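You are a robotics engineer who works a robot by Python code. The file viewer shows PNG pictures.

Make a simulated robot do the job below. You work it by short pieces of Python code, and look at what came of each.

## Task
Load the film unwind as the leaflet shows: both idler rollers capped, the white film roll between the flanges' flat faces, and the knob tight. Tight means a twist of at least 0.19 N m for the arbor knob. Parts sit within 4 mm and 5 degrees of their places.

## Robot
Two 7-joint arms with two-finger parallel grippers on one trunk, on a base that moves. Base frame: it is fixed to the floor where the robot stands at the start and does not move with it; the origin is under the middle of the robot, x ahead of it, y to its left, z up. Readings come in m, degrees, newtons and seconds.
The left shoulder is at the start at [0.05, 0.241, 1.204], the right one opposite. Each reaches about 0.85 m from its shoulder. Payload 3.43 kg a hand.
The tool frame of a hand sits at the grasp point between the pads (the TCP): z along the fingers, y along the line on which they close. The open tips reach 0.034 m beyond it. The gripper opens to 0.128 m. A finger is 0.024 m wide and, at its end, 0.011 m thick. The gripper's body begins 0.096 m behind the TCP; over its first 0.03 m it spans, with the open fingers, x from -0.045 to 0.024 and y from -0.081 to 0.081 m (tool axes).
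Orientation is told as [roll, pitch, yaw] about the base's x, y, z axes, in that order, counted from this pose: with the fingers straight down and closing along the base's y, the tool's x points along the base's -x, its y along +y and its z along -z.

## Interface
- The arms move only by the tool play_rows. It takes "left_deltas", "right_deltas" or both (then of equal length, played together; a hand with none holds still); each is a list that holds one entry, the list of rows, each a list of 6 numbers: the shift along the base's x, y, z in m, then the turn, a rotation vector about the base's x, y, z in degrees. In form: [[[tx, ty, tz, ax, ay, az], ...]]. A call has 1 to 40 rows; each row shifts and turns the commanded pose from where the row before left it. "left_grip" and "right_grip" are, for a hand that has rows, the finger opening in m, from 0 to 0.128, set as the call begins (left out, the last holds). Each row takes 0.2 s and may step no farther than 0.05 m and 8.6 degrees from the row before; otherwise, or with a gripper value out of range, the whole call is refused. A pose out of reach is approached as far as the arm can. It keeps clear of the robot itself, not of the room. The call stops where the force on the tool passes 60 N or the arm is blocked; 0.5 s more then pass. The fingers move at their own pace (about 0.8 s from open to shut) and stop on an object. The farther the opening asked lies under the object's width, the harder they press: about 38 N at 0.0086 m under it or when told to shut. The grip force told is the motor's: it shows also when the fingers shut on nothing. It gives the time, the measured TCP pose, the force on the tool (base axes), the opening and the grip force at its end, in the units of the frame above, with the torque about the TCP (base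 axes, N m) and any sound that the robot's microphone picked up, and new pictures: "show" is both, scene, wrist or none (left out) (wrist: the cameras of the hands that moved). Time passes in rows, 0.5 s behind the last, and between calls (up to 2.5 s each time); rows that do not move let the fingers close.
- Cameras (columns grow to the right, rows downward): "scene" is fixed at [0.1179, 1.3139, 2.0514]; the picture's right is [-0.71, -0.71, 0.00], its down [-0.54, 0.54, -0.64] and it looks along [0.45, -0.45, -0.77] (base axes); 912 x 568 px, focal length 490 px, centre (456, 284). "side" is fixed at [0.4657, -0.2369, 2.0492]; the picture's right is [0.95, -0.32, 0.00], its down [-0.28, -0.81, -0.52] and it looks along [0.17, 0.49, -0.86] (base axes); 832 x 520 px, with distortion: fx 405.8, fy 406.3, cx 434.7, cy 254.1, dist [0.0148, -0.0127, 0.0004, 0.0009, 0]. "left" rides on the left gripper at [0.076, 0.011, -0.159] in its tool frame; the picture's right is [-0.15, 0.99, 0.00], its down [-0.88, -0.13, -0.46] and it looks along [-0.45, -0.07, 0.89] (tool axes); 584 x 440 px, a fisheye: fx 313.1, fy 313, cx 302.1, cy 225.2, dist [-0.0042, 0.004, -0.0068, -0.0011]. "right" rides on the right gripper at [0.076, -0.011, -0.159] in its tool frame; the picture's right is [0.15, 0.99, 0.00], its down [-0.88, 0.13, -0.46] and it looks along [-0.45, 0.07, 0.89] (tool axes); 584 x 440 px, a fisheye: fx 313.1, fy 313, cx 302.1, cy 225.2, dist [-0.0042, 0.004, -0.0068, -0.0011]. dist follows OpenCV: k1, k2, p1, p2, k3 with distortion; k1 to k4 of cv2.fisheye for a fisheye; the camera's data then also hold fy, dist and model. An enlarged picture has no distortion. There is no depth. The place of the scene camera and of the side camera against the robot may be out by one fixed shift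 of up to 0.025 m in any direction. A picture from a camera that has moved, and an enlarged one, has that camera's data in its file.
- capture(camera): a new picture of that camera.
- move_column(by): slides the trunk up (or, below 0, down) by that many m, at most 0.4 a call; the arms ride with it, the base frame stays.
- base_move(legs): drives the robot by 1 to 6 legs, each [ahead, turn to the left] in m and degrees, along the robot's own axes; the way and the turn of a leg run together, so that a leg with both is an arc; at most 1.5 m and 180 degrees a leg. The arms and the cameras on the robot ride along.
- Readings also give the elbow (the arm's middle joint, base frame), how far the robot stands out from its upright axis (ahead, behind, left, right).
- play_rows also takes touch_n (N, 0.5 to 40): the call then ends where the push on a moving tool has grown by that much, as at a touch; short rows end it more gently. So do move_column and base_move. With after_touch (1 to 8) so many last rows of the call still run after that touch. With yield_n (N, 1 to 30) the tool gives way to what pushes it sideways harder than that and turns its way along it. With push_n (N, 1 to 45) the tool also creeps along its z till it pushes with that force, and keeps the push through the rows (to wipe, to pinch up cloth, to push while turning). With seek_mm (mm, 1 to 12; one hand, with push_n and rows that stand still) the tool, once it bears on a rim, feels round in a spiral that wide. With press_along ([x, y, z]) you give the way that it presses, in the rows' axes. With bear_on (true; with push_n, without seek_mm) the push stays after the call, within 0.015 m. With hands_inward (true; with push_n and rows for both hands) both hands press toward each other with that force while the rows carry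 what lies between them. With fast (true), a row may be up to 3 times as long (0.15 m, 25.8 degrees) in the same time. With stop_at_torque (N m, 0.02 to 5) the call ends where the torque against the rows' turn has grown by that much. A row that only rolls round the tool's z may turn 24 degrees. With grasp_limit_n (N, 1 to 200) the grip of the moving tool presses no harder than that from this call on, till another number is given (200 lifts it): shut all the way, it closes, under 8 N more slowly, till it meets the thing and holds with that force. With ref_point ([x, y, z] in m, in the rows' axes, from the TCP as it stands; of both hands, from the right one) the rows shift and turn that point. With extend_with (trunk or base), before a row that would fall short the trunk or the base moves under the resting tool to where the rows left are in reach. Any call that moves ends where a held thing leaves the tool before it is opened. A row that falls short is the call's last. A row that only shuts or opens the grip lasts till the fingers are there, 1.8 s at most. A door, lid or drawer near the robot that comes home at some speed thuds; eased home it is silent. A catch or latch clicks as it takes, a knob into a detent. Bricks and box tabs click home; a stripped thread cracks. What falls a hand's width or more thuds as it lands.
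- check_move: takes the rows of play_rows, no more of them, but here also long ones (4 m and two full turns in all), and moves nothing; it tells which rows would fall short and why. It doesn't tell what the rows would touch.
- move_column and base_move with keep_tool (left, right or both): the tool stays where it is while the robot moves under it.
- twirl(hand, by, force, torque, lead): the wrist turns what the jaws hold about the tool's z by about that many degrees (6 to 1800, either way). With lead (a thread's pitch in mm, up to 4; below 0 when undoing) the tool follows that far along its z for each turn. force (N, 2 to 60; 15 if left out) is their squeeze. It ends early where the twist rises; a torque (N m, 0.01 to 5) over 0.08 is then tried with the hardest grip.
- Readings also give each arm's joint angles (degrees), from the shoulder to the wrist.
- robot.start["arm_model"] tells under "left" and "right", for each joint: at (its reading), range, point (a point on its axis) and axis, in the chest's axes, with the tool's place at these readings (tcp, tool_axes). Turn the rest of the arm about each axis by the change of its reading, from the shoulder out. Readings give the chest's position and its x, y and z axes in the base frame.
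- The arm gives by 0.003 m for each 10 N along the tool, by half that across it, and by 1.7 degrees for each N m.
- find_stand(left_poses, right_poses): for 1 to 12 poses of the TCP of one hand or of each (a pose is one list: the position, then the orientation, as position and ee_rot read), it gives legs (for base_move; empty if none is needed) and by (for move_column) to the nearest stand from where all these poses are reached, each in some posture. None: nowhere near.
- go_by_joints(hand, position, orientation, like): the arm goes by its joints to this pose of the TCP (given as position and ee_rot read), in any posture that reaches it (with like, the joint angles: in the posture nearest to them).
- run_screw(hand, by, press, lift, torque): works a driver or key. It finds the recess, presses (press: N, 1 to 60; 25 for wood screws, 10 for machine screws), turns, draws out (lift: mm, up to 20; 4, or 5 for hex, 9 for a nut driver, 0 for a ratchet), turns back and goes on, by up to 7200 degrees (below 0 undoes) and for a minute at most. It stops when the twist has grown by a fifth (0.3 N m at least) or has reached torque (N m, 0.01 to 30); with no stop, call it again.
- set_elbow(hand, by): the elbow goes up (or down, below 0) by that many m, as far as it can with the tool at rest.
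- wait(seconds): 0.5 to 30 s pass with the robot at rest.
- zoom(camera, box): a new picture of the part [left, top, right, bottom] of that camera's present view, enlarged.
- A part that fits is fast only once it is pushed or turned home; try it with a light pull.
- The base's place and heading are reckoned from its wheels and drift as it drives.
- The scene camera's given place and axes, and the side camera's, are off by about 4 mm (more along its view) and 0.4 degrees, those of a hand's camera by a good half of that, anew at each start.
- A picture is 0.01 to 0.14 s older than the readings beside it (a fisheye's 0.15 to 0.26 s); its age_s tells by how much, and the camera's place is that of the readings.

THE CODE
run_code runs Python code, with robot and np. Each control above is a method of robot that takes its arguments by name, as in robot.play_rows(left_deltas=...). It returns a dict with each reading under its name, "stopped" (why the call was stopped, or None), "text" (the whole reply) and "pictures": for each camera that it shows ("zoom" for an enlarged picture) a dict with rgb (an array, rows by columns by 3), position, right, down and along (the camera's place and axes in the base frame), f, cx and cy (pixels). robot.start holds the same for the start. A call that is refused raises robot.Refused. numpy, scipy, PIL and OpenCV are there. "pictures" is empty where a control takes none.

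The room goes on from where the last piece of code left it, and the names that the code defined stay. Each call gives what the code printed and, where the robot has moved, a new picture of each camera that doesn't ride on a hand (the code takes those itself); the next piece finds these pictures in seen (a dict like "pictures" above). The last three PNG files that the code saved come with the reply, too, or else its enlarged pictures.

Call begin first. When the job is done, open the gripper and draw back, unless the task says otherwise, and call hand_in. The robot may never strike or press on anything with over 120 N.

Request:
begin()

```text
The code runs in /workdir/runs/start0.
clock: 0.0
left_position: [0.4074, 0.2556, 1.2934]
left_ee_rot: [0.1, 0.0, 0.0]
left_wrist_force: [-0.7, 0.0, -0.2]
left_ft_torque: [-0.01, 0.01, 0.01]
left_gripper_width: 0.1281
left_grip_force: 0.1
left_joint angles: [141.0, 41.5, -103.5, 82.7, -53.9, 115.2, -135.1]
left_elbow: [0.2077, 0.4309, 1.3933]
right_position: [0.4287, -0.108, 1.2809]
right_ee_rot: [0.0, -0.2, 0.0]
right_wrist_force: [0.2, 0.7, 0.2]
right_ft_torque: [0.05, 0.04, 0.05]
right_gripper_width: 0.1281
right_grip_force: 0.1
right_joint angles: [147.5, 17.4, -119.5, 75.3, -36.8, 99.2, -132.4]
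right_elbow: [0.2171, -0.3142, 1.4545]
trunk travel left (down, up): [-0.375, 0.026]
robot x, y, heading: [0.0026, -0.0006, 0.3]
stands out: [0.475, 0.28, 0.5, 0.391]
chest position: [0.0005, 0.0005, 1.2036]
chest axes: [[1.0, 0.0, 0.0], [0.0, 1.0, 0.0], [0.0, 0.0, 1.0]]
at 0 s; pictures: scene, side
```

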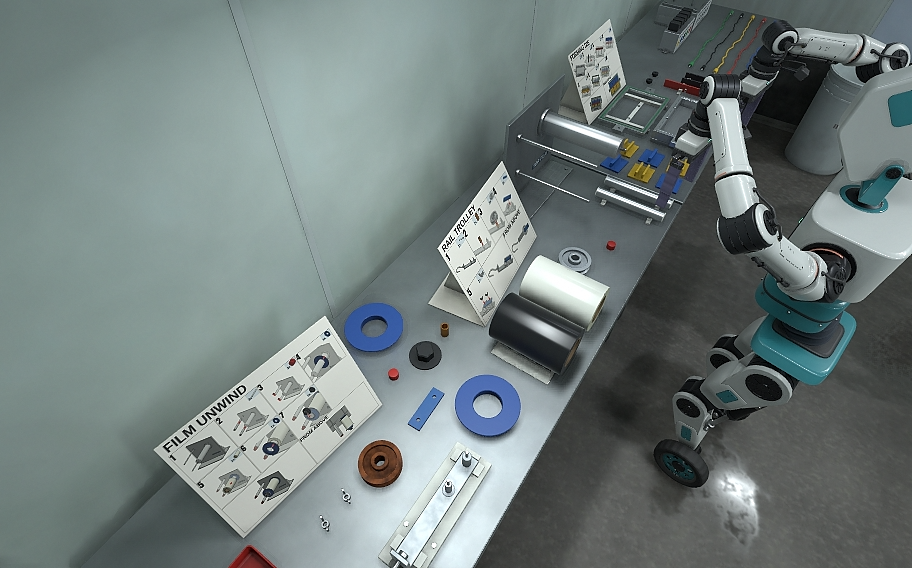

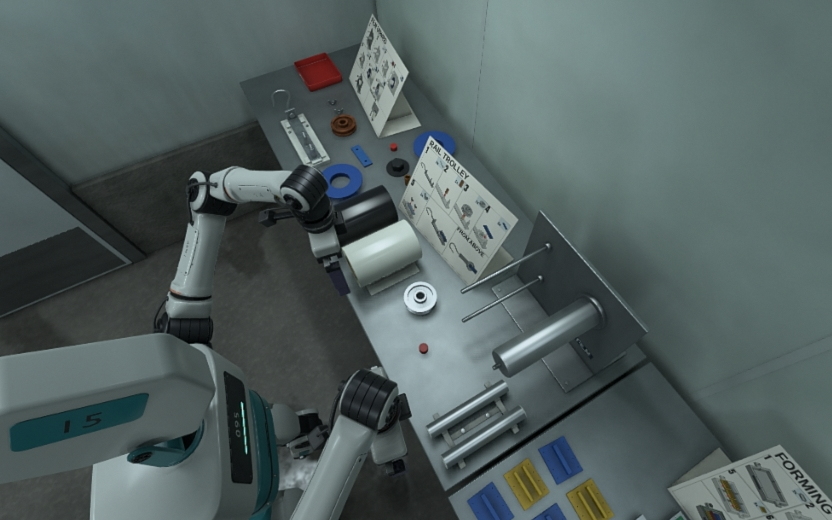

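```python
from PIL import Image
import json
def sv(p,name):
    Image.fromarray(p['rgb']).save(name)
r=robot.zoom(camera='scene',box=[145,305,395,545]); print(r['text']); sv(r['pictures']['zoom'],'z1.png')
r=robot.zoom(camera='scene',box=[160,400,310,520]); sv(r['pictures']['zoom'],'z2.png')
r=robot.zoom(camera='scene',box=[250,320,390,460]); sv(r['pictures']['zoom'],'z3.png')
print(robot.start.keys())
print(robot.start['arm_model'])
```

```text
2.37 times; it has an f, cx and cy of its own
dict_keys(['stopped', 'text', 'clock', 'left_position', 'left_ee_rot', 'left_wrist_force', 'left_ft_torque', 'left_gripper_width', 'left_grip_force', 'left_joint angles', 'left_elbow', 'right_position', 'right_ee_rot', 'right_wrist_force', 'right_ft_torque', 'right_gripper_width', 'right_grip_force', 'right_joint angles', 'right_elbow', 'trunk travel left (down, up)', 'robot x, y, heading', 'stands out', 'chest position', 'chest axes', 'pictures', 'arm_model'])
{'left': {'at': [141.02, 41.47, -103.47, 82.7, -53.94, 115.16, -135.11], 'range': [[-66.0, 170.0], [-23.0, 147.0], [-147.0, 147.0], [2.0, 144.0], [-164.0, 164.0], [-115.0, 115.0], [-172.0, 172.0]], 'point': [[0.05, 0.1768, 0.0], [0.05, 0.2412, 0.0], [0.0938, 0.3027, 0.0542], [0.2078, 0.4318, 0.1877], [0.2773, 0.3855, 0.2391], [0.4081, 0.2552, 0.3259], [0.4081, 0.2552, 0.2709]], 'axis': [[0.0, -1.0, 0.0], [-0.7774, 0.0, 0.629], [-0.4714, -0.6622, -0.5825], [0.659, 0.1745, -0.7316], [-0.6412, 0.6387, -0.4253], [0.7057, 0.7085, 0.0], [-0.0001, 0.0, 1.0]], 'slides': [False, False, False, False, False, False, False], 'tcp': [0.4081, 0.2552, 0.0899], 'tool_axes': [[-1.0, 0.0, -0.0001], [0.0, 1.0, 0.0], [0.0001, 0.0, -1.0]]}, 'right': {'at': [147.5, 17.36, -119.46, 75.3, -36.83, 99.18, -132.35], 'range': [[-66.0, 170.0], [-23.0, 147.0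], [-147.0, 147.0], [2.0, 144.0], [-164.0, 164.0], [-115.0, 115.0], [-172.0, 172.0]], 'point': [[0.05, -0.1767, 0.0], [0.05, -0.2411, 0.0], [0.0977, -0.2689, 0.0749], [0.22, -0.317, 0.2487], [0.2911, -0.2571, 0.2799], [0.4271, -0.1086, 0.3126], [0.4271, -0.1085, 0.2576]], 'axis': [[0.0, -1.0, 0.0], [0.8434, 0.0, -0.5372], [0.5128, -0.2984, 0.805], [-0.6555, 0.4694, 0.5915], [0.6664, 0.7281, 0.1606], [-0.7377, 0.6752, -0.0002], [0.0009, 0.0007, -1.0]], 'slides': [False, False, False, False, False, False, False], 'tcp': [0.4273, -0.1084, 0.0766], 'tool_axes': [[-1.0, 0.002, -0.0009], [0.002, 1.0, 0.0007], [0.0009, 0.0007, -1.0]]}}
at 0 s; pictures: z1.png, z2.png, z3.png
```

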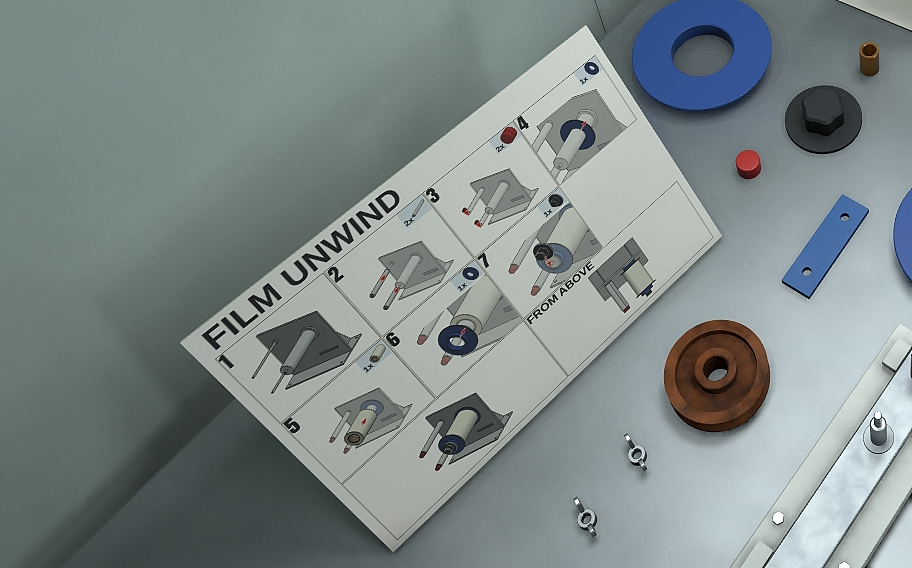

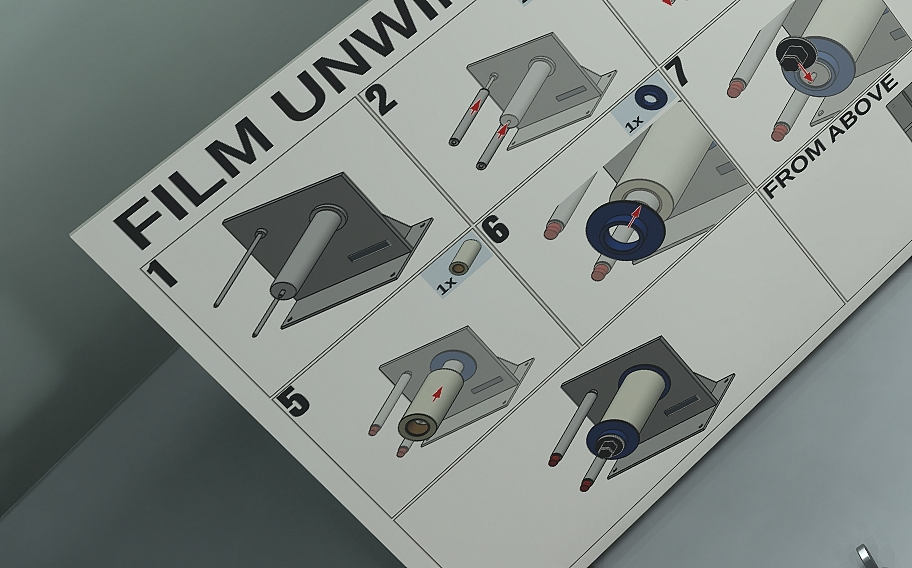

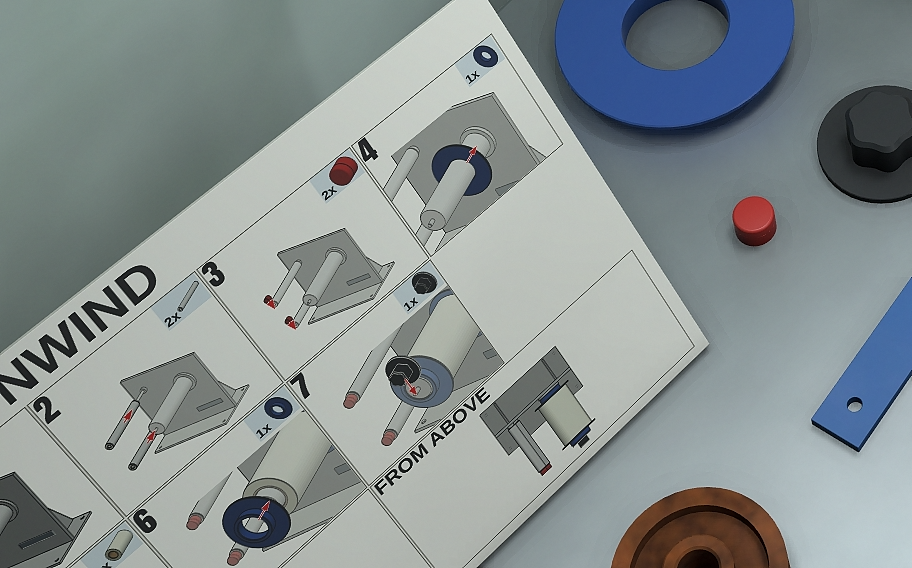

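```python
def zs(cam,box,name,rot=0):
    r=robot.zoom(camera=cam,box=box); p=r['pictures']['zoom']
    im=Image.fromarray(p['rgb'])
    if rot: im=im.rotate(rot,resample=Image.BICUBIC,expand=True)
    im.save(name); return p
p=zs('scene',[275,330,370,390],'z1.png')
p=zs('scene',[245,385,340,465],'z2.png')
p=zs('scene',[290,385,385,445],'z3.png')
print(p['rgb'].shape,p['f'])
```

```text
(568, 912, 3) 4633.5
at 0 s; pictures: z1.png, z2.png, z3.png
```

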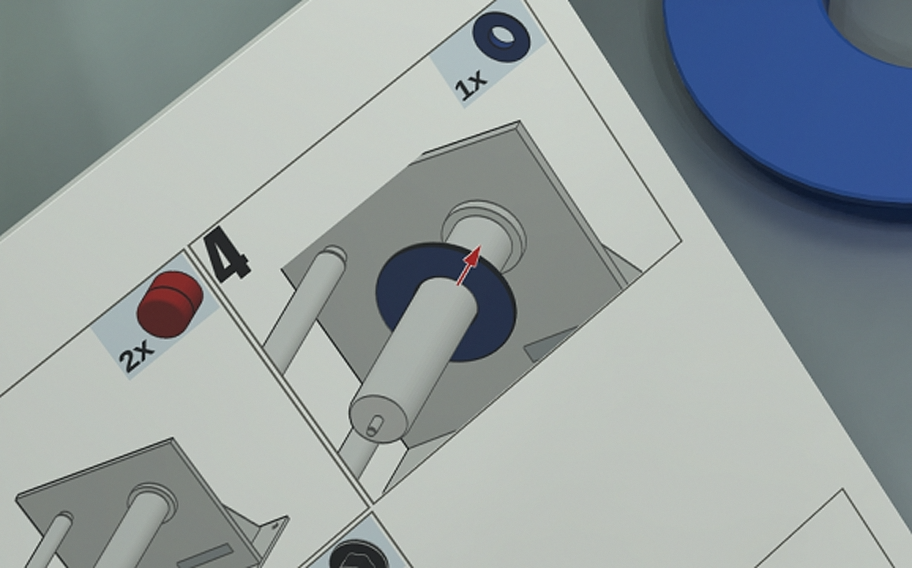

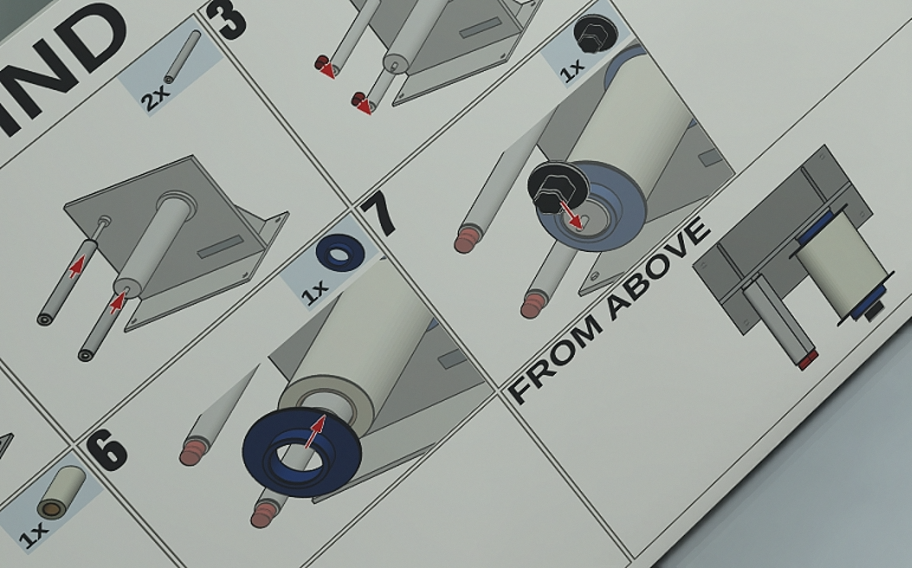

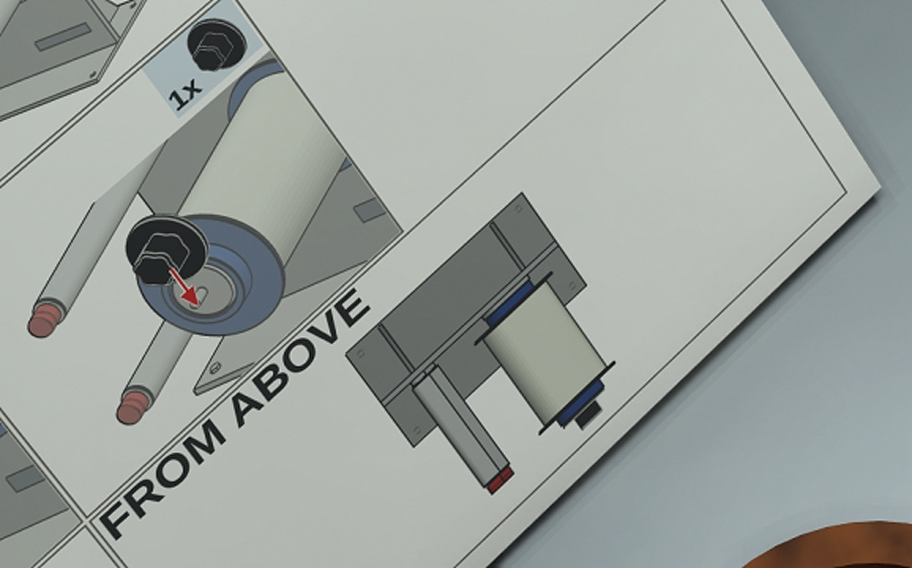

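```python
p=zs('scene',[330,280,560,450],'z1.png')
p=zs('scene',[480,80,720,250],'z2.png')
p=zs('side',[400,190,670,480],'z3.png')
```

```text
at 0 s; pictures: z1.png, z2.png, z3.png
```

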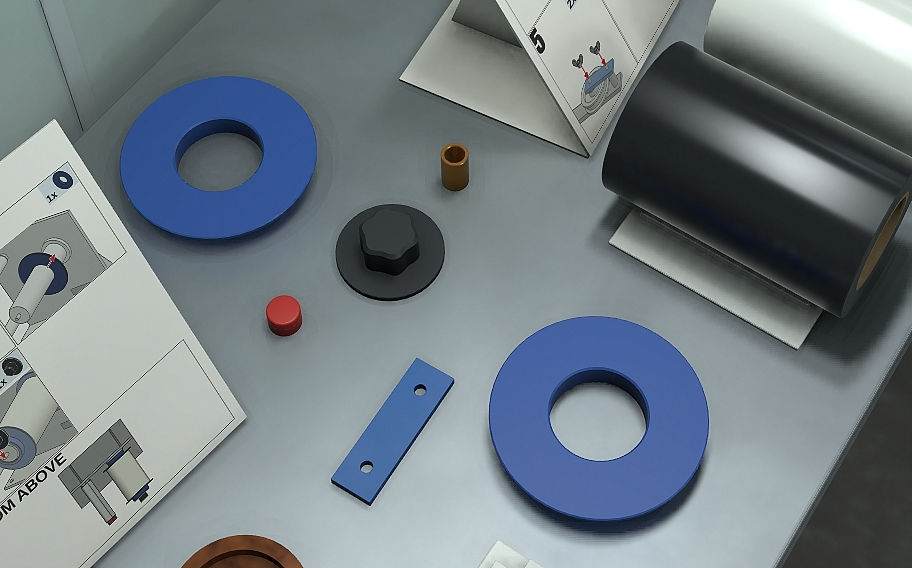

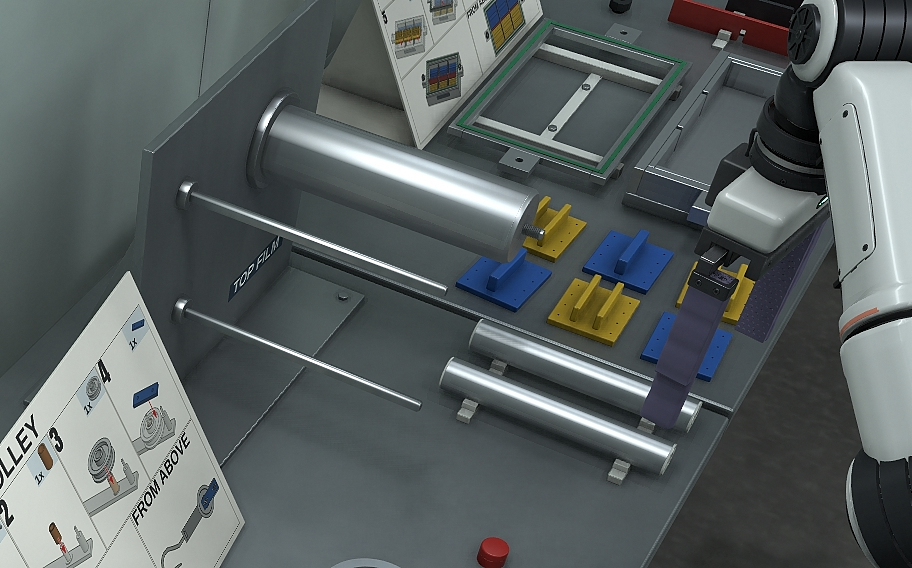

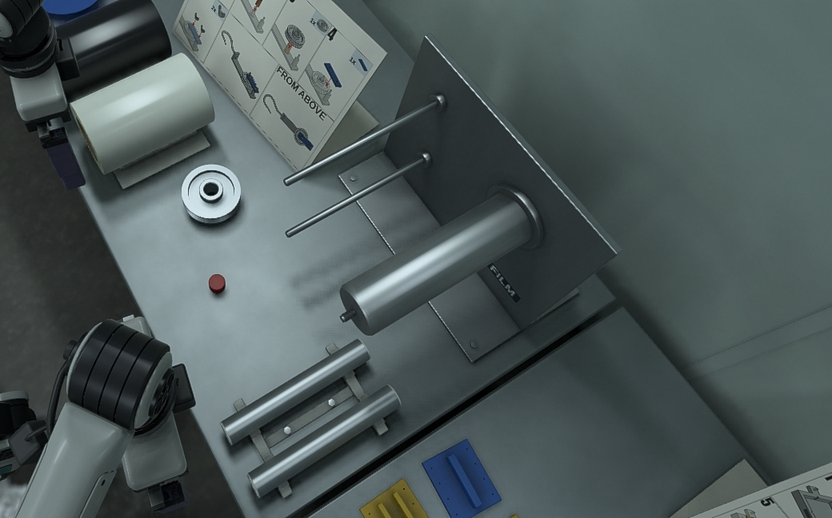

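```python
import cv2
from scipy.spatial.transform import Rotation as Rot
np.set_printoptions(precision=4,suppress=True,linewidth=160)
for k,p in robot.start['pictures'].items():
    print(k,{a:b for a,b in p.items() if a!='rgb'})
for c in ['left','right']:
    r=robot.capture(camera=c); p=r['pictures'][c]; print({a:b for a,b in p.items() if a!='rgb'}); sv(p,c+'.png')
```

```text
scene {'position': array([0.1179, 1.3139, 2.0514]), 'right': array([-0.7076, -0.7066,  0.    ]), 'down': array([-0.5438,  0.5446, -0.6385]), 'along': array([ 0.4512, -0.4518, -0.7696]), 'f': 489.5, 'cx': 456.0, 'cy': 284.0, 'age_s': 0.062}
right {'position': array([ 0.3501, -0.1213,  1.439 ]), 'right': array([-0.1444,  0.9895,  0.0007]), 'down': array([0.8805, 0.1281, 0.4565]), 'along': array([ 0.4517,  0.0665, -0.8898]), 'f': 313.1, 'cx': 302.1, 'cy': 225.2, 'fy': 313.0, 'dist': array([-0.0042,  0.004 , -0.0068, -0.0011]), 'model': 'fisheye', 'age_s': 0.182}
left {'position': array([0.3311, 0.2655, 1.453 ]), 'right': array([ 0.1471,  0.9891, -0.0002]), 'down': array([ 0.8815, -0.131 ,  0.4537]), 'along': array([ 0.4487, -0.0669, -0.8912]), 'f': 313.1, 'cx': 302.1, 'cy': 225.2, 'fy': 313.0, 'dist': array([-0.0042,  0.004 , -0.0068, -0.0011]), 'model': 'fisheye', 'age_s': 0.193}
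side {'position': array([ 0.4657, -0.2369,  2.0492]), 'right': array([ 0.9469, -0.3214,  0.    ]), 'down': array([-0.2754, -0.8114, -0.5155]), 'along': array([ 0.1657,  0.4881, -0.8569]), 'f': 405.8, 'cx': 434.7, 'cy': 254.1, 'fy': 406.3, 'dist': array([ 0.0148, -0.0127,  0.0004,  0.0009,  0.    ]), 'model': 'radial', 'age_s': 0.076}
{'position': array([0.3311, 0.2655, 1.453 ]), 'right': array([ 0.1471,  0.9891, -0.0002]), 'down': array([ 0.8815, -0.131 ,  0.4537]), 'along': array([ 0.4487, -0.0669, -0.8912]), 'f': 313.1, 'cx': 302.1, 'cy': 225.2, 'fy': 313.0, 'dist': array([-0.0042,  0.004 , -0.0068, -0.0011]), 'model': 'fisheye', 'age_s': 0.193}
{'position': array([ 0.3501, -0.1213,  1.439 ]), 'right': array([-0.1444,  0.9895,  0.0007]), 'down': array([0.8805, 0.1281, 0.4565]), 'along': array([ 0.4517,  0.0665, -0.8898]), 'f': 313.1, 'cx': 302.1, 'cy': 225.2, 'fy': 313.0, 'dist': array([-0.0042,  0.004 , -0.0068, -0.0011]), 'model': 'fisheye', 'age_s': 0.182}
at 0 s; pictures: left.png, right.png
```

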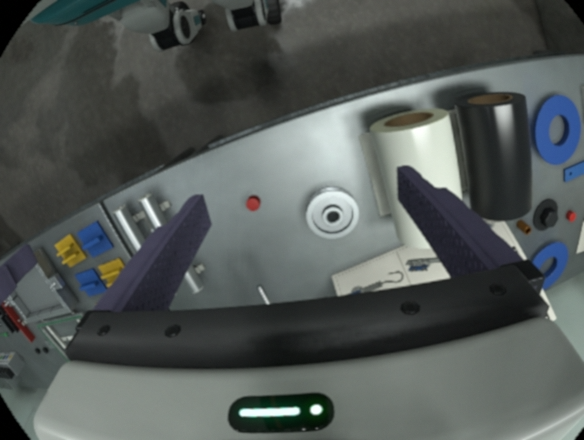

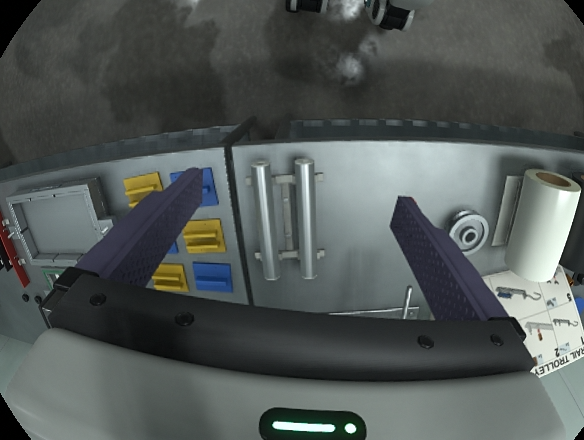

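```python
def ray(p,u,v):
    f=p['f']; fy=p.get('fy',f)
    x=(u-p['cx'])/f; y=(v-p['cy'])/fy
    m=p.get('model')
    if m=='fisheye':
        td=np.hypot(x,y); k=p['dist']; t=td
        for _ in range(20):
            t=td/(1+k[0]*t**2+k[1]*t**4+k[2]*t**6+k[3]*t**8)
        s=np.sin(t)/max(td,1e-9); d=np.array([x*s,y*s,np.cos(t)])
    elif m=='radial':
        K=np.array([[f,0,p['cx']],[0,fy,p['cy']],[0,0,1]])
        q=cv2.undistortPoints(np.array([[[u,v]]],float),K,np.array(p['dist']))[0,0]; d=np.array([q[0],q[1],1])
    else: d=np.array([x,y,1])
    w=d[0]*np.array(p['right'])+d[1]*np.array(p['down'])+d[2]*np.array(p['along'])
    return np.array(p['position']),w/np.linalg.norm(w)
def proj(p,X):
    X=np.atleast_2d(np.array(X,float))-p['position']
    d=np.stack([X@p['right'],X@p['down'],X@p['along']],1)
    f=p['f']; fy=p.get('fy',f); m=p.get('model')
    if m=='fisheye':
        r=np.hypot(d[:,0],d[:,1]); t=np.arctan2(r,d[:,2]); k=p['dist']
        td=t*(1+k[0]*t**2+k[1]*t**4+k[2]*t**6+k[3]*t**8); x=d[:,0]/np.maximum(r,1e-9)*td; y=d[:,1]/np.maximum(r,1e-9)*td
    else:
        x=d[:,0]/d[:,2]; y=d[:,1]/d[:,2]
        if m=='radial':
            k1,k2,p1,p2,k3=p['dist']; r2=x*x+y*y; s=1+k1*r2+k2*r2**2+k3*r2**3
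            x,y=x*s+2*p1*x*y+p2*(r2+2*x*x), y*s+p1*(r2+2*y*y)+2*p2*x*y
    o=np.stack([x*f+p['cx'],y*fy+p['cy']],1)
    return o[0] if len(o)==1 else o
def tri(*obs):
    A=np.zeros((3,3)); b=np.zeros(3); R=[ray(*o) for o in obs]
    for o,d in R:
        M=np.eye(3)-np.outer(d,d); A+=M; b+=M@o
    X=np.linalg.solve(A,b)
    return X,np.array([np.linalg.norm(np.cross(X-o,d)) for o,d in R])
def onplane(p,u,v,val,ax=2):
    o,d=ray(p,u,v); return o+d*(val-o[ax])/d[ax]
A=zs('scene',[480,80,720,250],'z1.png'); B=zs('side',[400,190,670,480],'z2.png'); C=zs('scene',[330,280,560,450],'z3.png')
for n,a,b in [('shaft up tip',(445,290),(287,182)),('shaft lo tip',(420,406),(288,234)),('stud tip',(542,234),(343,318)),('cap1',(494,547),(217,282)),('shaft up root',(187,193),(440,102)),('shaft lo root',(182,309),(426,159)),('plate top L',(147,152),(427,37)),('bolt',(343,296),(474,344)),('rollerA near',(671,459),(226,433)),('rollerB near',(695,415),(253,485)),('rollerA far',(447,372),(364,350))]:
    print(n,*tri((A,*a),(B,*b)))
import os
for f in ['z1.png','z2.png','z3.png']: os.remove(f)
```

```text
shaft up tip [0.6735 0.1561 1.142 ] [0.0017 0.0017]
shaft lo tip [0.6768 0.1371 0.9927] [0.0011 0.0011]
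stud tip [ 0.6814 -0.0334  1.1039] [0.0014 0.0014]
cap1 [0.5593 0.1361 0.8801] [0.0018 0.0018]
shaft up root [0.9338 0.2061 1.1423] [0.0029 0.0029]
shaft lo root [0.9378 0.1867 0.9934] [0.0025 0.0025]
plate top L [0.9303 0.2753 1.2172] [0.0051 0.0051]
bolt [ 0.9133 -0.0888  0.8764] [0.0018 0.0018]
rollerA near [ 0.4986 -0.0889  0.8929] [0.0005 0.0005]
rollerB near [ 0.5142 -0.1659  0.8952] [0.0003 0.0003]
rollerA far [ 0.7417 -0.0438  0.8907] [0.002 0.002]
at 0 s; pictures: 013_zoom.png, 014_zoom.png, 015_zoom.png
```

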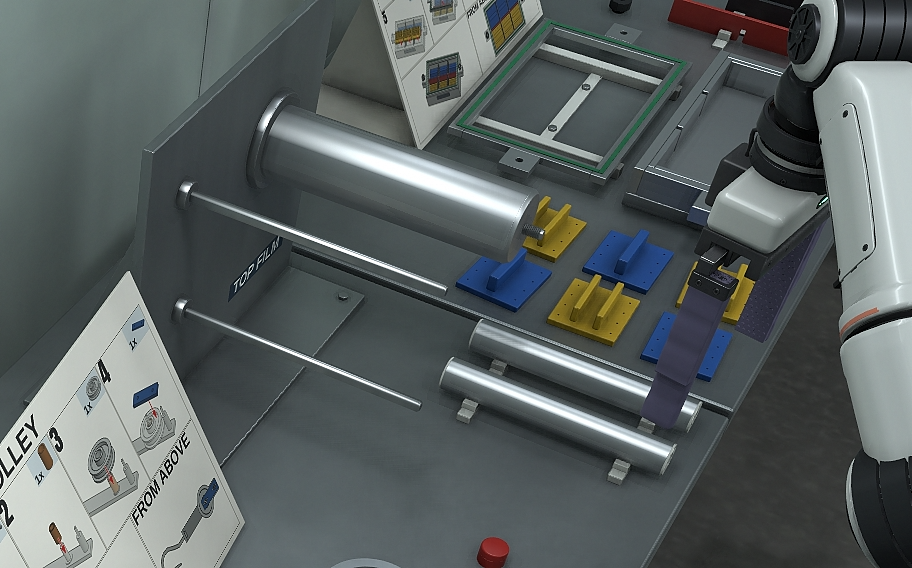

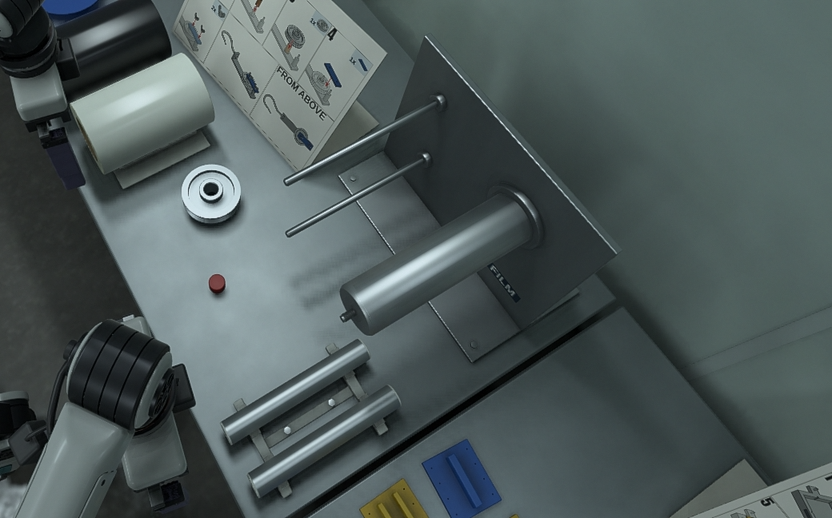

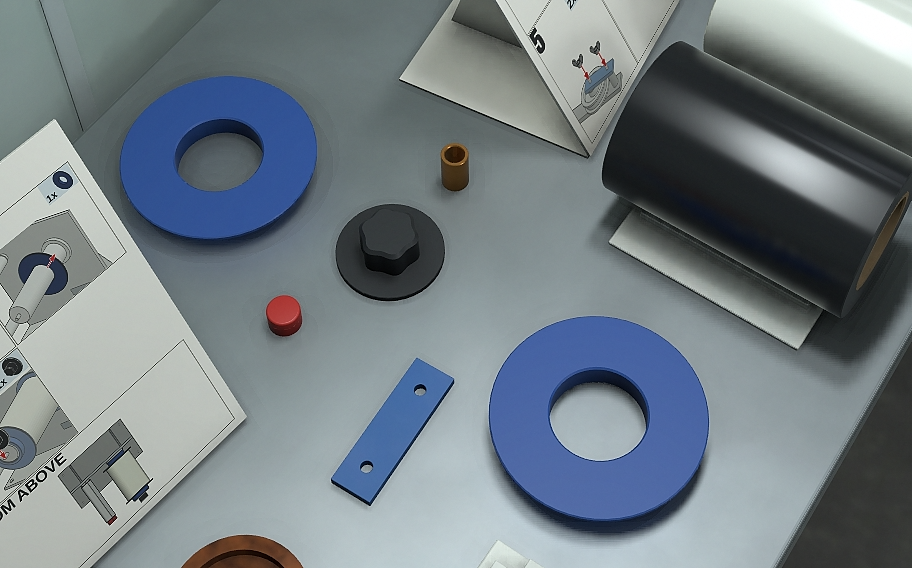

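```python
from PIL import ImageDraw
def ortho(p,z,x0,x1,y0,y1,s=600,name='o.png'):
    xs=np.arange(x1,x0,-1/s); ys=np.arange(y1,y0,-1/s)
    XX,YY=np.meshgrid(xs,ys,indexing='ij')
    uv=proj(p,np.stack([XX.ravel(),YY.ravel(),np.full(XX.size,z)],1)).astype(np.float32)
    im=cv2.remap(p['rgb'],uv[:,0].reshape(XX.shape),uv[:,1].reshape(XX.shape),cv2.INTER_LINEAR)
    im=Image.fromarray(im); d=ImageDraw.Draw(im)
    for x in np.arange(np.ceil(x0*10)/10,x1,0.1):
        d.line([(0,(x1-x)*s),(im.width,(x1-x)*s)],fill=(255,255,0)); d.text((2,(x1-x)*s),'%.1f'%x,fill=(255,0,0))
    for y in np.arange(np.ceil(y0*10)/10,y1,0.1):
        d.line([((y1-y)*s,0),((y1-y)*s,im.height)],fill=(255,255,0)); d.text(((y1-y)*s+2,2),'%.1f'%y,fill=(255,0,0))
    im.save(name)
S0=robot.start['pictures']['scene']; D0=robot.start['pictures']['side']
ortho(S0,0.865,0.1,1.2,-0.4,1.6,550,'o.png')
E=zs('side',[300,110,480,310],'z2.png')
F=zs('scene',[480,230,640,390],'z3.png')
```

```text
at 0 s; pictures: o.png, z2.png, z3.png
```

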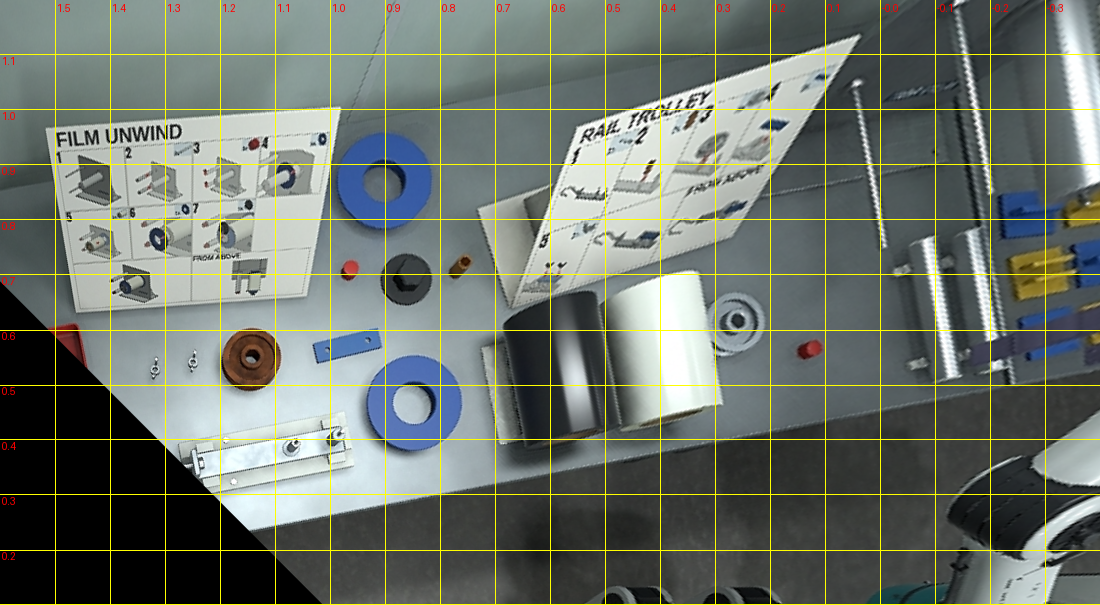

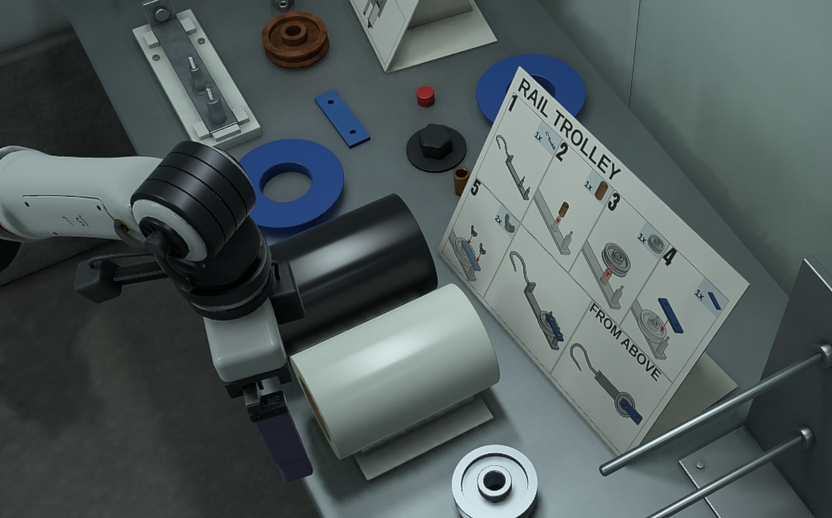

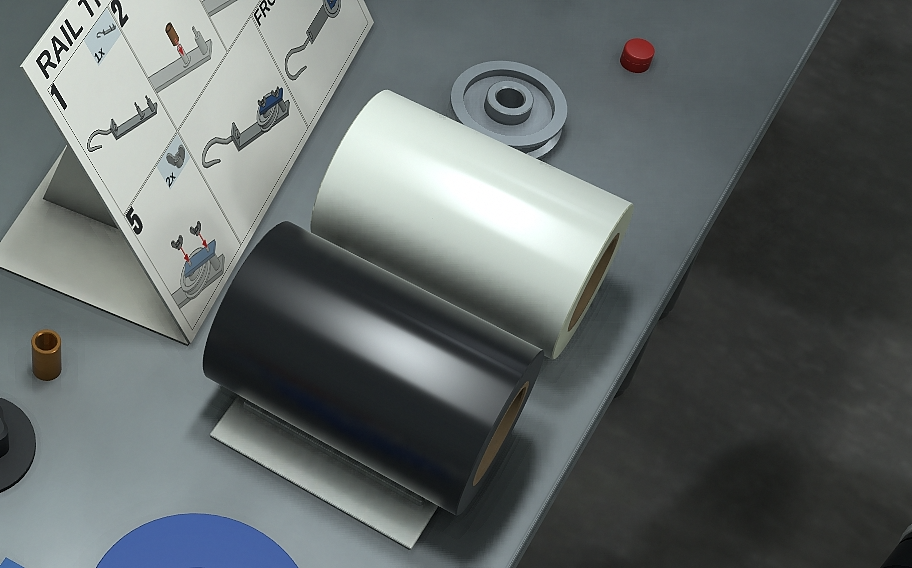

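```python
R0=np.diag([-1.,1,-1])
def e2R(e): return Rot.from_euler('xyz',e,degrees=True).as_matrix()@R0
def R2e(R): return Rot.from_matrix(R@R0).as_euler('xyz',degrees=True)
def rv(ax,deg): 
    ax=np.array(ax,float); return Rot.from_rotvec(ax/np.linalg.norm(ax)*np.radians(deg)).as_matrix()
def unit(v): v=np.array(v,float); return v/np.linalg.norm(v)
ST=dict(robot.start)
def upd(r):
    for k,v in r.items():
        if k not in('pictures',): ST[k]=v
    return r
def pose(h): return np.array(ST[h+'_position'],float),e2R(ST[h+'_ee_rot'])
def mkrows(p0,Ra,p1,Rb,step=0.03,astep=6,nmin=1):
    w=Rot.from_matrix(Rb@Ra.T).as_rotvec(degrees=True); d=np.array(p1)-p0
    n=int(max(nmin,np.ceil(np.linalg.norm(d)/step),np.ceil(np.linalg.norm(w)/astep)))
    return [list(map(float,np.r_[d/n,w/n]))]*n
def show(h,r=None):
    print(h,'t=%.0f'%ST['clock'],'p',np.array(ST[h+'_position']),'e',ST[h+'_ee_rot'],'F',ST[h+'_wrist_force'],'T',ST[h+'_ft_torque'],'w',ST[h+'_gripper_width'],'g',ST[h+'_grip_force'],'stop',ST['stopped'])
def play(h,rows,grip=None,**kw):
    a={h+'_deltas':[rows]}
    if grip is not None: a[h+'_grip']=float(grip)
    r=upd(robot.play_rows(**a,**kw)); 
    for l in r['text'].split('\n'):
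        if not any(l.startswith(s) for s in('left_','right_','clock','trunk travel','robot x','stands out','chest')): print('  >',l)
    return r
def goto(h,p,R=None,grip=None,step=0.03,astep=6,q=False,**kw):
    p0,Ra=pose(h); R=Ra if R is None else R
    rows=mkrows(p0,Ra,np.array(p,float),R,step,astep)
    while rows:
        r=play(h,rows[:40],grip,**kw); rows=rows[40:]
        if r['stopped']: break
    if not q:
        p1,Rb=pose(h); show(h); print('   err mm',((p1-p)*1000).round(1),'deg %.1f'%np.degrees(Rot.from_matrix(Rb@R.T).magnitude()),'J',ST[h+'_joint angles'])
    return r
def chk(h,*wps):
    p0,Ra=pose(h); rows=[]
    for p,R in wps:
        rows+=mkrows(p0,Ra,np.array(p,float),R,0.08,15); p0,Ra=np.array(p,float),R
    r=robot.check_move(**{h+'_deltas':[rows]}); print(len(rows),'rows:',r['text']); return r
def cap(c,name=None,s=1):
    p=robot.capture(camera=c)['pictures'][c]
    if name:
        im=Image.fromarray(p['rgb']); im=im.resize((int(im.width*s),int(im.height*s)),Image.BICUBIC); im.save(name)
    return p
for n,a,b in [('cap2',(C,283,309),(E,425,93)),('knob',(C,388,229),(E,434,135)),('flangeN',(C,599,414),(E,286,182)),('bush',(C,454,153),(E,462,174))]:
    print(n,*tri(a,b))
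for z in(0.885,):
    for n,(u1,v1,u2,v2) in [('flN',(489,418,709,418)),('bore',(549,414,650,414)),('flF',(120,160,317,152)),('boreF',(175,156,264,152))]:
        a=onplane(C,u1,v1,z); b=onplane(C,u2,v2,z); print(n,(a+b)/2,np.linalg.norm(a-b))
```

```text
cap2 [0.7021 0.9649 0.877 ] [0.0041 0.0041]
knob [0.6885 0.8599 0.8943] [0.0048 0.0048]
flangeN [0.4597 0.8526 0.8795] [0.0024 0.0024]
bush [0.704  0.7699 0.8979] [0.0037 0.0037]
flN [0.4583 0.8575 0.885 ] 0.16916849938653516
bore [0.4603 0.8548 0.885 ] 0.07779470599743746
flF [0.8562 0.9099 0.885 ] 0.16957017657231874
boreF [0.8573 0.908  0.885 ] 0.07665942313432603
at 0 s; pictures: none, as the robot has not moved
```

```python
YAW=10.8
def ax(yaw=None):
    y=np.radians(YAW if yaw is None else yaw); return np.array([np.cos(y),np.sin(y),0]),np.array([-np.sin(y),np.cos(y),0])
a,b=ax(); Z=np.array([0,0,1.])
def RP(pitch,yaw=None,spin=0):
    return e2R([0,-pitch,YAW if yaw is None else yaw])@rv([0,0,1],spin)
chk('right',([0.5,-0.08,1.15],RP(45)))
chk('right',([0.5,-0.08,1.15],RP(45)),([0.56,-0.078,0.89],RP(45)),([0.56,-0.078,1.0],RP(45)),([0.48,0.1,0.993],RP(45)),([0.68,0.137,0.993],RP(45)))
chk('right',([0.5,-0.08,1.15],RP(30)),([0.6,-0.07,0.89],RP(30)),([0.6,-0.07,1.0],RP(30)),([0.5,0.1,0.993],RP(30)),([0.62,0.127,0.993],RP(30)))
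chk('right',([0.5,-0.08,1.15],RP(90)))
chk('left',([0.45,0.2,1.15],RP(90)))
chk('left',([0.45,0.2,1.15],RP(45)),([0.45,0.0,1.1],RP(45)),([0.56,-0.078,0.89],RP(45)),([0.56,-0.078,1.0],RP(45)),([0.48,0.1,0.993],RP(45)),([0.68,0.137,0.993],RP(45)))
G=zs('scene',[640,150,912,500],'z1.png')
```

```text
4 rows: every row is in reach
16 rows: every row is in reach
14 rows: every row is in reach
7 rows: right hand would fall short: row 7 (row 7: joint 3, 5 at its end (1 is at the shoulder); short by 0.006 m and 3.0 degrees; another posture of the arm reaches the last pose; with extend_with the robot looks for a place from which the rows are in reach)
7 rows: left hand would fall short: row 5, 6, 7 (row 5: joint 4 at its end (1 is at the shoulder); short by 0.01 m and 6.0 degrees; the last pose is in reach with the trunk moved by -0.2 m; with extend_with the robot looks for a place from which the rows are in reach)
19 rows: every row is in reach
at 0 s; pictures: scene, side, z1.png
```

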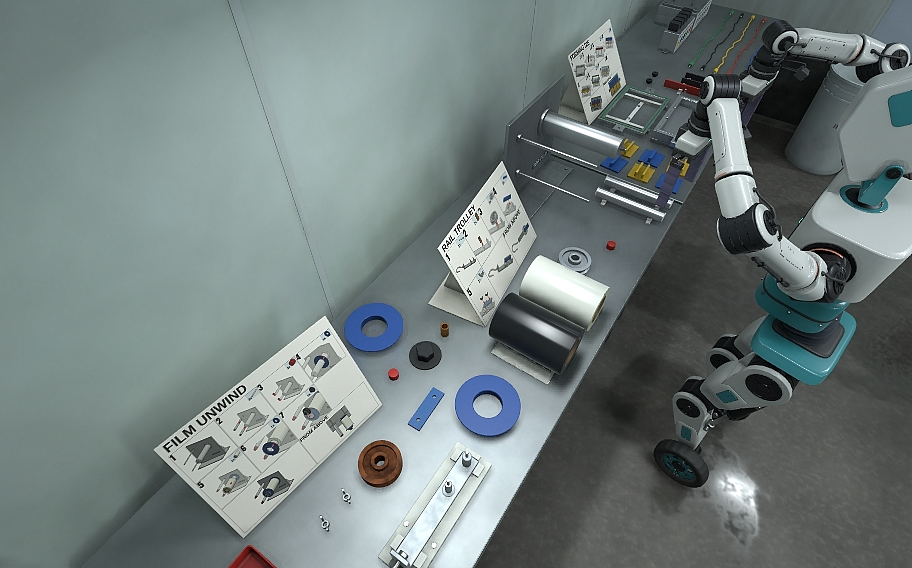

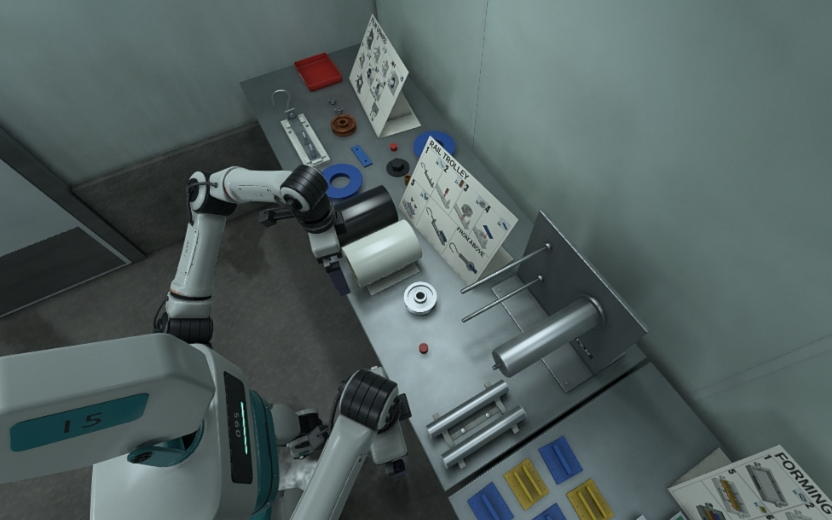

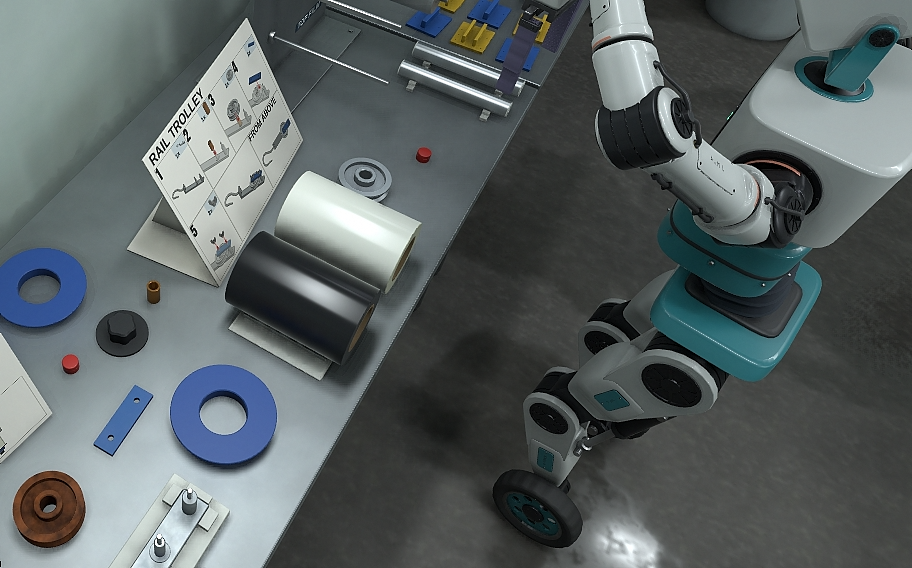

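```python
goto('right',[0.52,-0.06,1.17],RP(45))
P1=cap('right','r1.png',1.5)
```

```text
> right joints allow a turn about the tool's z of: [270.0, -70.0]
right t=2 p [ 0.5179 -0.0601  1.1702] e [0.2, -44.7, 10.5] F [0.6, 0.4, 0.1] T [0.01, 0.01, -0.02] w 0.1281 g 0.1 stop None
   err mm [-2.1 -0.1  0.2] deg 0.4 J [144.8, 22.6, -124.9, 114.2, -93.5, 50.3, -98.0]
at 2 s; pictures: scene, side, r1.png
```

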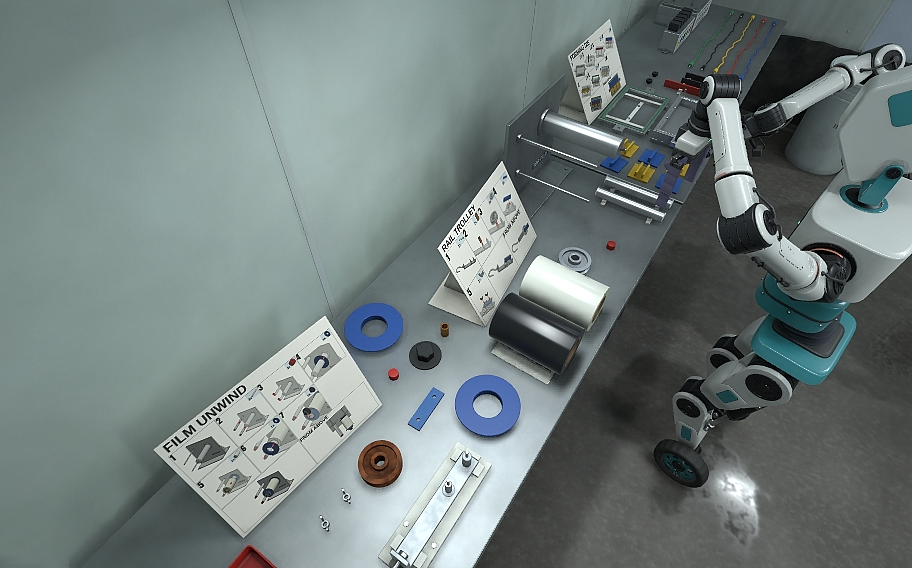

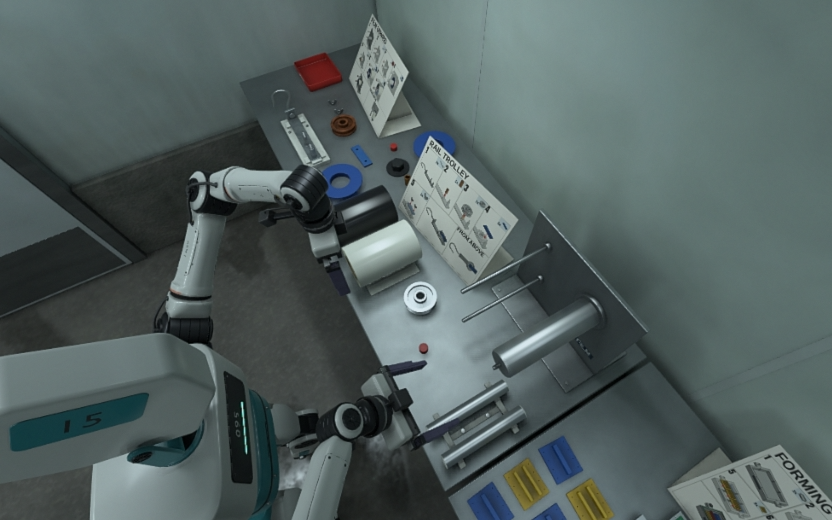

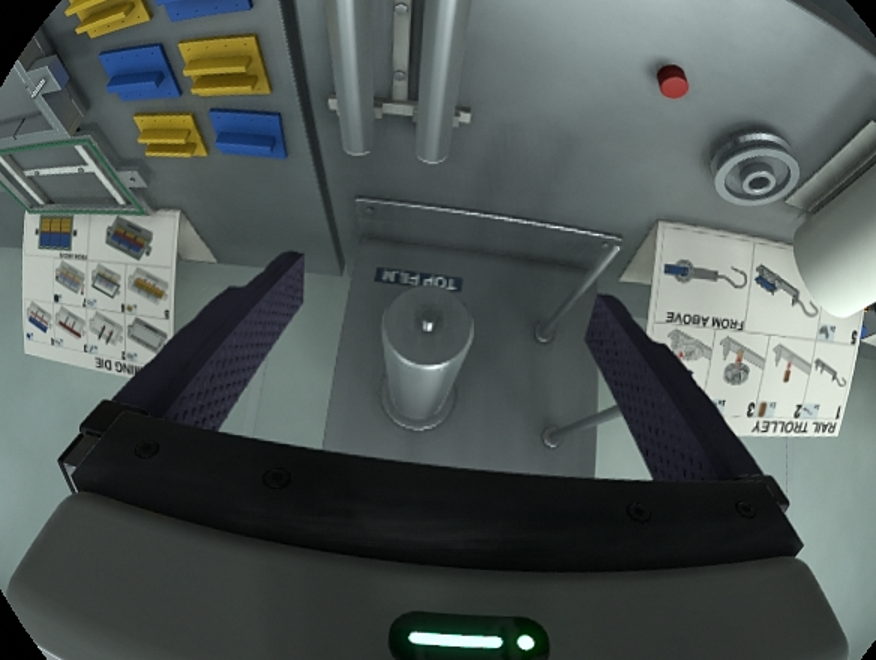

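```python
import glob
def zat(cam,X,half=0.03,base=None):
    """zoom on world point, square crop of about +-half m"""
    p=base if base is not None else robot.capture(camera=cam)['pictures'][cam]
    H,W=p['rgb'].shape[:2]
    u,v=proj(p,X); dist=np.linalg.norm(np.array(X)-p['position']); hp=max(half/dist*p['f'],8)
    box=[int(round(max(0,u-hp*W/H))),int(round(max(0,v-hp))),int(round(min(W,u+hp*W/H))),int(round(min(H,v+hp)))]
    return robot.zoom(camera=cam,box=box)['pictures']['zoom']
def circ(c,n,r,N=72):
    n=unit(n); e1=unit(np.cross(n,[0,0,1] if abs(n[2])<0.9 else [1,0,0])); e2=np.cross(n,e1)
    t=np.linspace(0,2*np.pi,N); return np.array(c)+r*(np.outer(np.cos(t),e1)+np.outer(np.sin(t),e2))
def virt(p,X,half,S=400,gain=None):
    """re-project picture p to a virtual upright pinhole view centred on X"""
    o=np.array(p['position']); al=unit(np.array(X)-o); dist=np.linalg.norm(np.array(X)-o)
    up=np.array([0,0,1.]) if abs(al[2])<0.9 else np.array([1.,0,0])
    rt=unit(np.cross(al,up)); dn=np.cross(al,rt); f=S/2*dist/half
    q=dict(position=o,right=rt,down=dn,along=al,f=f,cx=S/2,cy=S/2)
    uu,vv=np.meshgrid(np.arange(S)+0.5,np.arange(S)+0.5)
    D=al+np.outer((uu.ravel()-S/2)/f,rt)+np.outer((vv.ravel()-S/2)/f,dn)
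    uv=proj(p,o+D).astype(np.float32)-0.5
    im=cv2.remap(p['rgb'],uv[:,0].reshape(S,S),uv[:,1].reshape(S,S),cv2.INTER_CUBIC)
    g=gain or 235/max(np.percentile(im,99.5),60)
    q['rgb']=np.clip(im*g,0,255).astype(np.uint8); return q
def look(cam,X,half=0.03,S=400,base=None):
    return virt(zat(cam,X,half*1.15,base),X,half,S)
def mont(ps,name,curves=None,cols=3,ticks=True):
    S=ps[0]['rgb'].shape[0]; n=len(ps); cols=min(cols,n); rows=(n+cols-1)//cols
    M=Image.new('RGB',(S*cols,S*rows))
    for i,p in enumerate(ps):
        im=Image.fromarray(p['rgb']); d=ImageDraw.Draw(im)
        if ticks:
            for u in range(0,S+1,50):
                for v in range(0,S+1,50): d.point([(u,v),(u-1,v),(u+1,v),(u,v-1),(u,v+1)],fill=(255,255,0))
            d.line([(S/2-5,S/2),(S/2+5,S/2)],fill=(0,255,0)); d.line([(S/2,S/2-5),(S/2,S/2+5)],fill=(0,255,0))
        for c in (curves or []):
            uv=np.atleast_2d(proj(p,c))
            for u,v in uv: d.point([(u,v)],fill=(255,0,255)) if len(uv)>1 else d.ellipse([u-2,v-2,u+2,v+2],outline=(255,0,255))
        d.text((3,3),str(i),fill=(255,0,0)); d.rectangle([0,0,S-1,S-1],outline=(0,0,0))
        M.paste(im,((i%cols)*S,(i//cols)*S))
    M.save(name)
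Tu=np.array([0.6735,0.1561,1.142]); Tl=np.array([0.6768,0.1371,0.9927]); Ts=np.array([0.6814,-0.0334,1.1039])
V={}
goto('right',[0.55,0.0,1.13],RP(55))
P=cap('right','r1.png')
V['a']=[look('right',X,h,base=P) for X,h in[(Tu,0.03),(Tl,0.03),(Ts,0.05)]]
mont(V['a'],'m.png')
```

```text
> right joints allow a turn about the tool's z of: [300.0, -120.0]
right t=3 p [0.5497 0.0002 1.129 ] e [-0.2, -55.3, 11.0] F [-0.6, -0.4, 0.5] T [0.02, -0.01, 0.0] w 0.1281 g 0.0 stop None
   err mm [-0.3  0.2 -1. ] deg 0.3 J [136.0, 10.1, -126.3, 111.6, -119.0, 51.2, -72.7]
at 3 s; pictures: scene, side, r1.png, m.png
```

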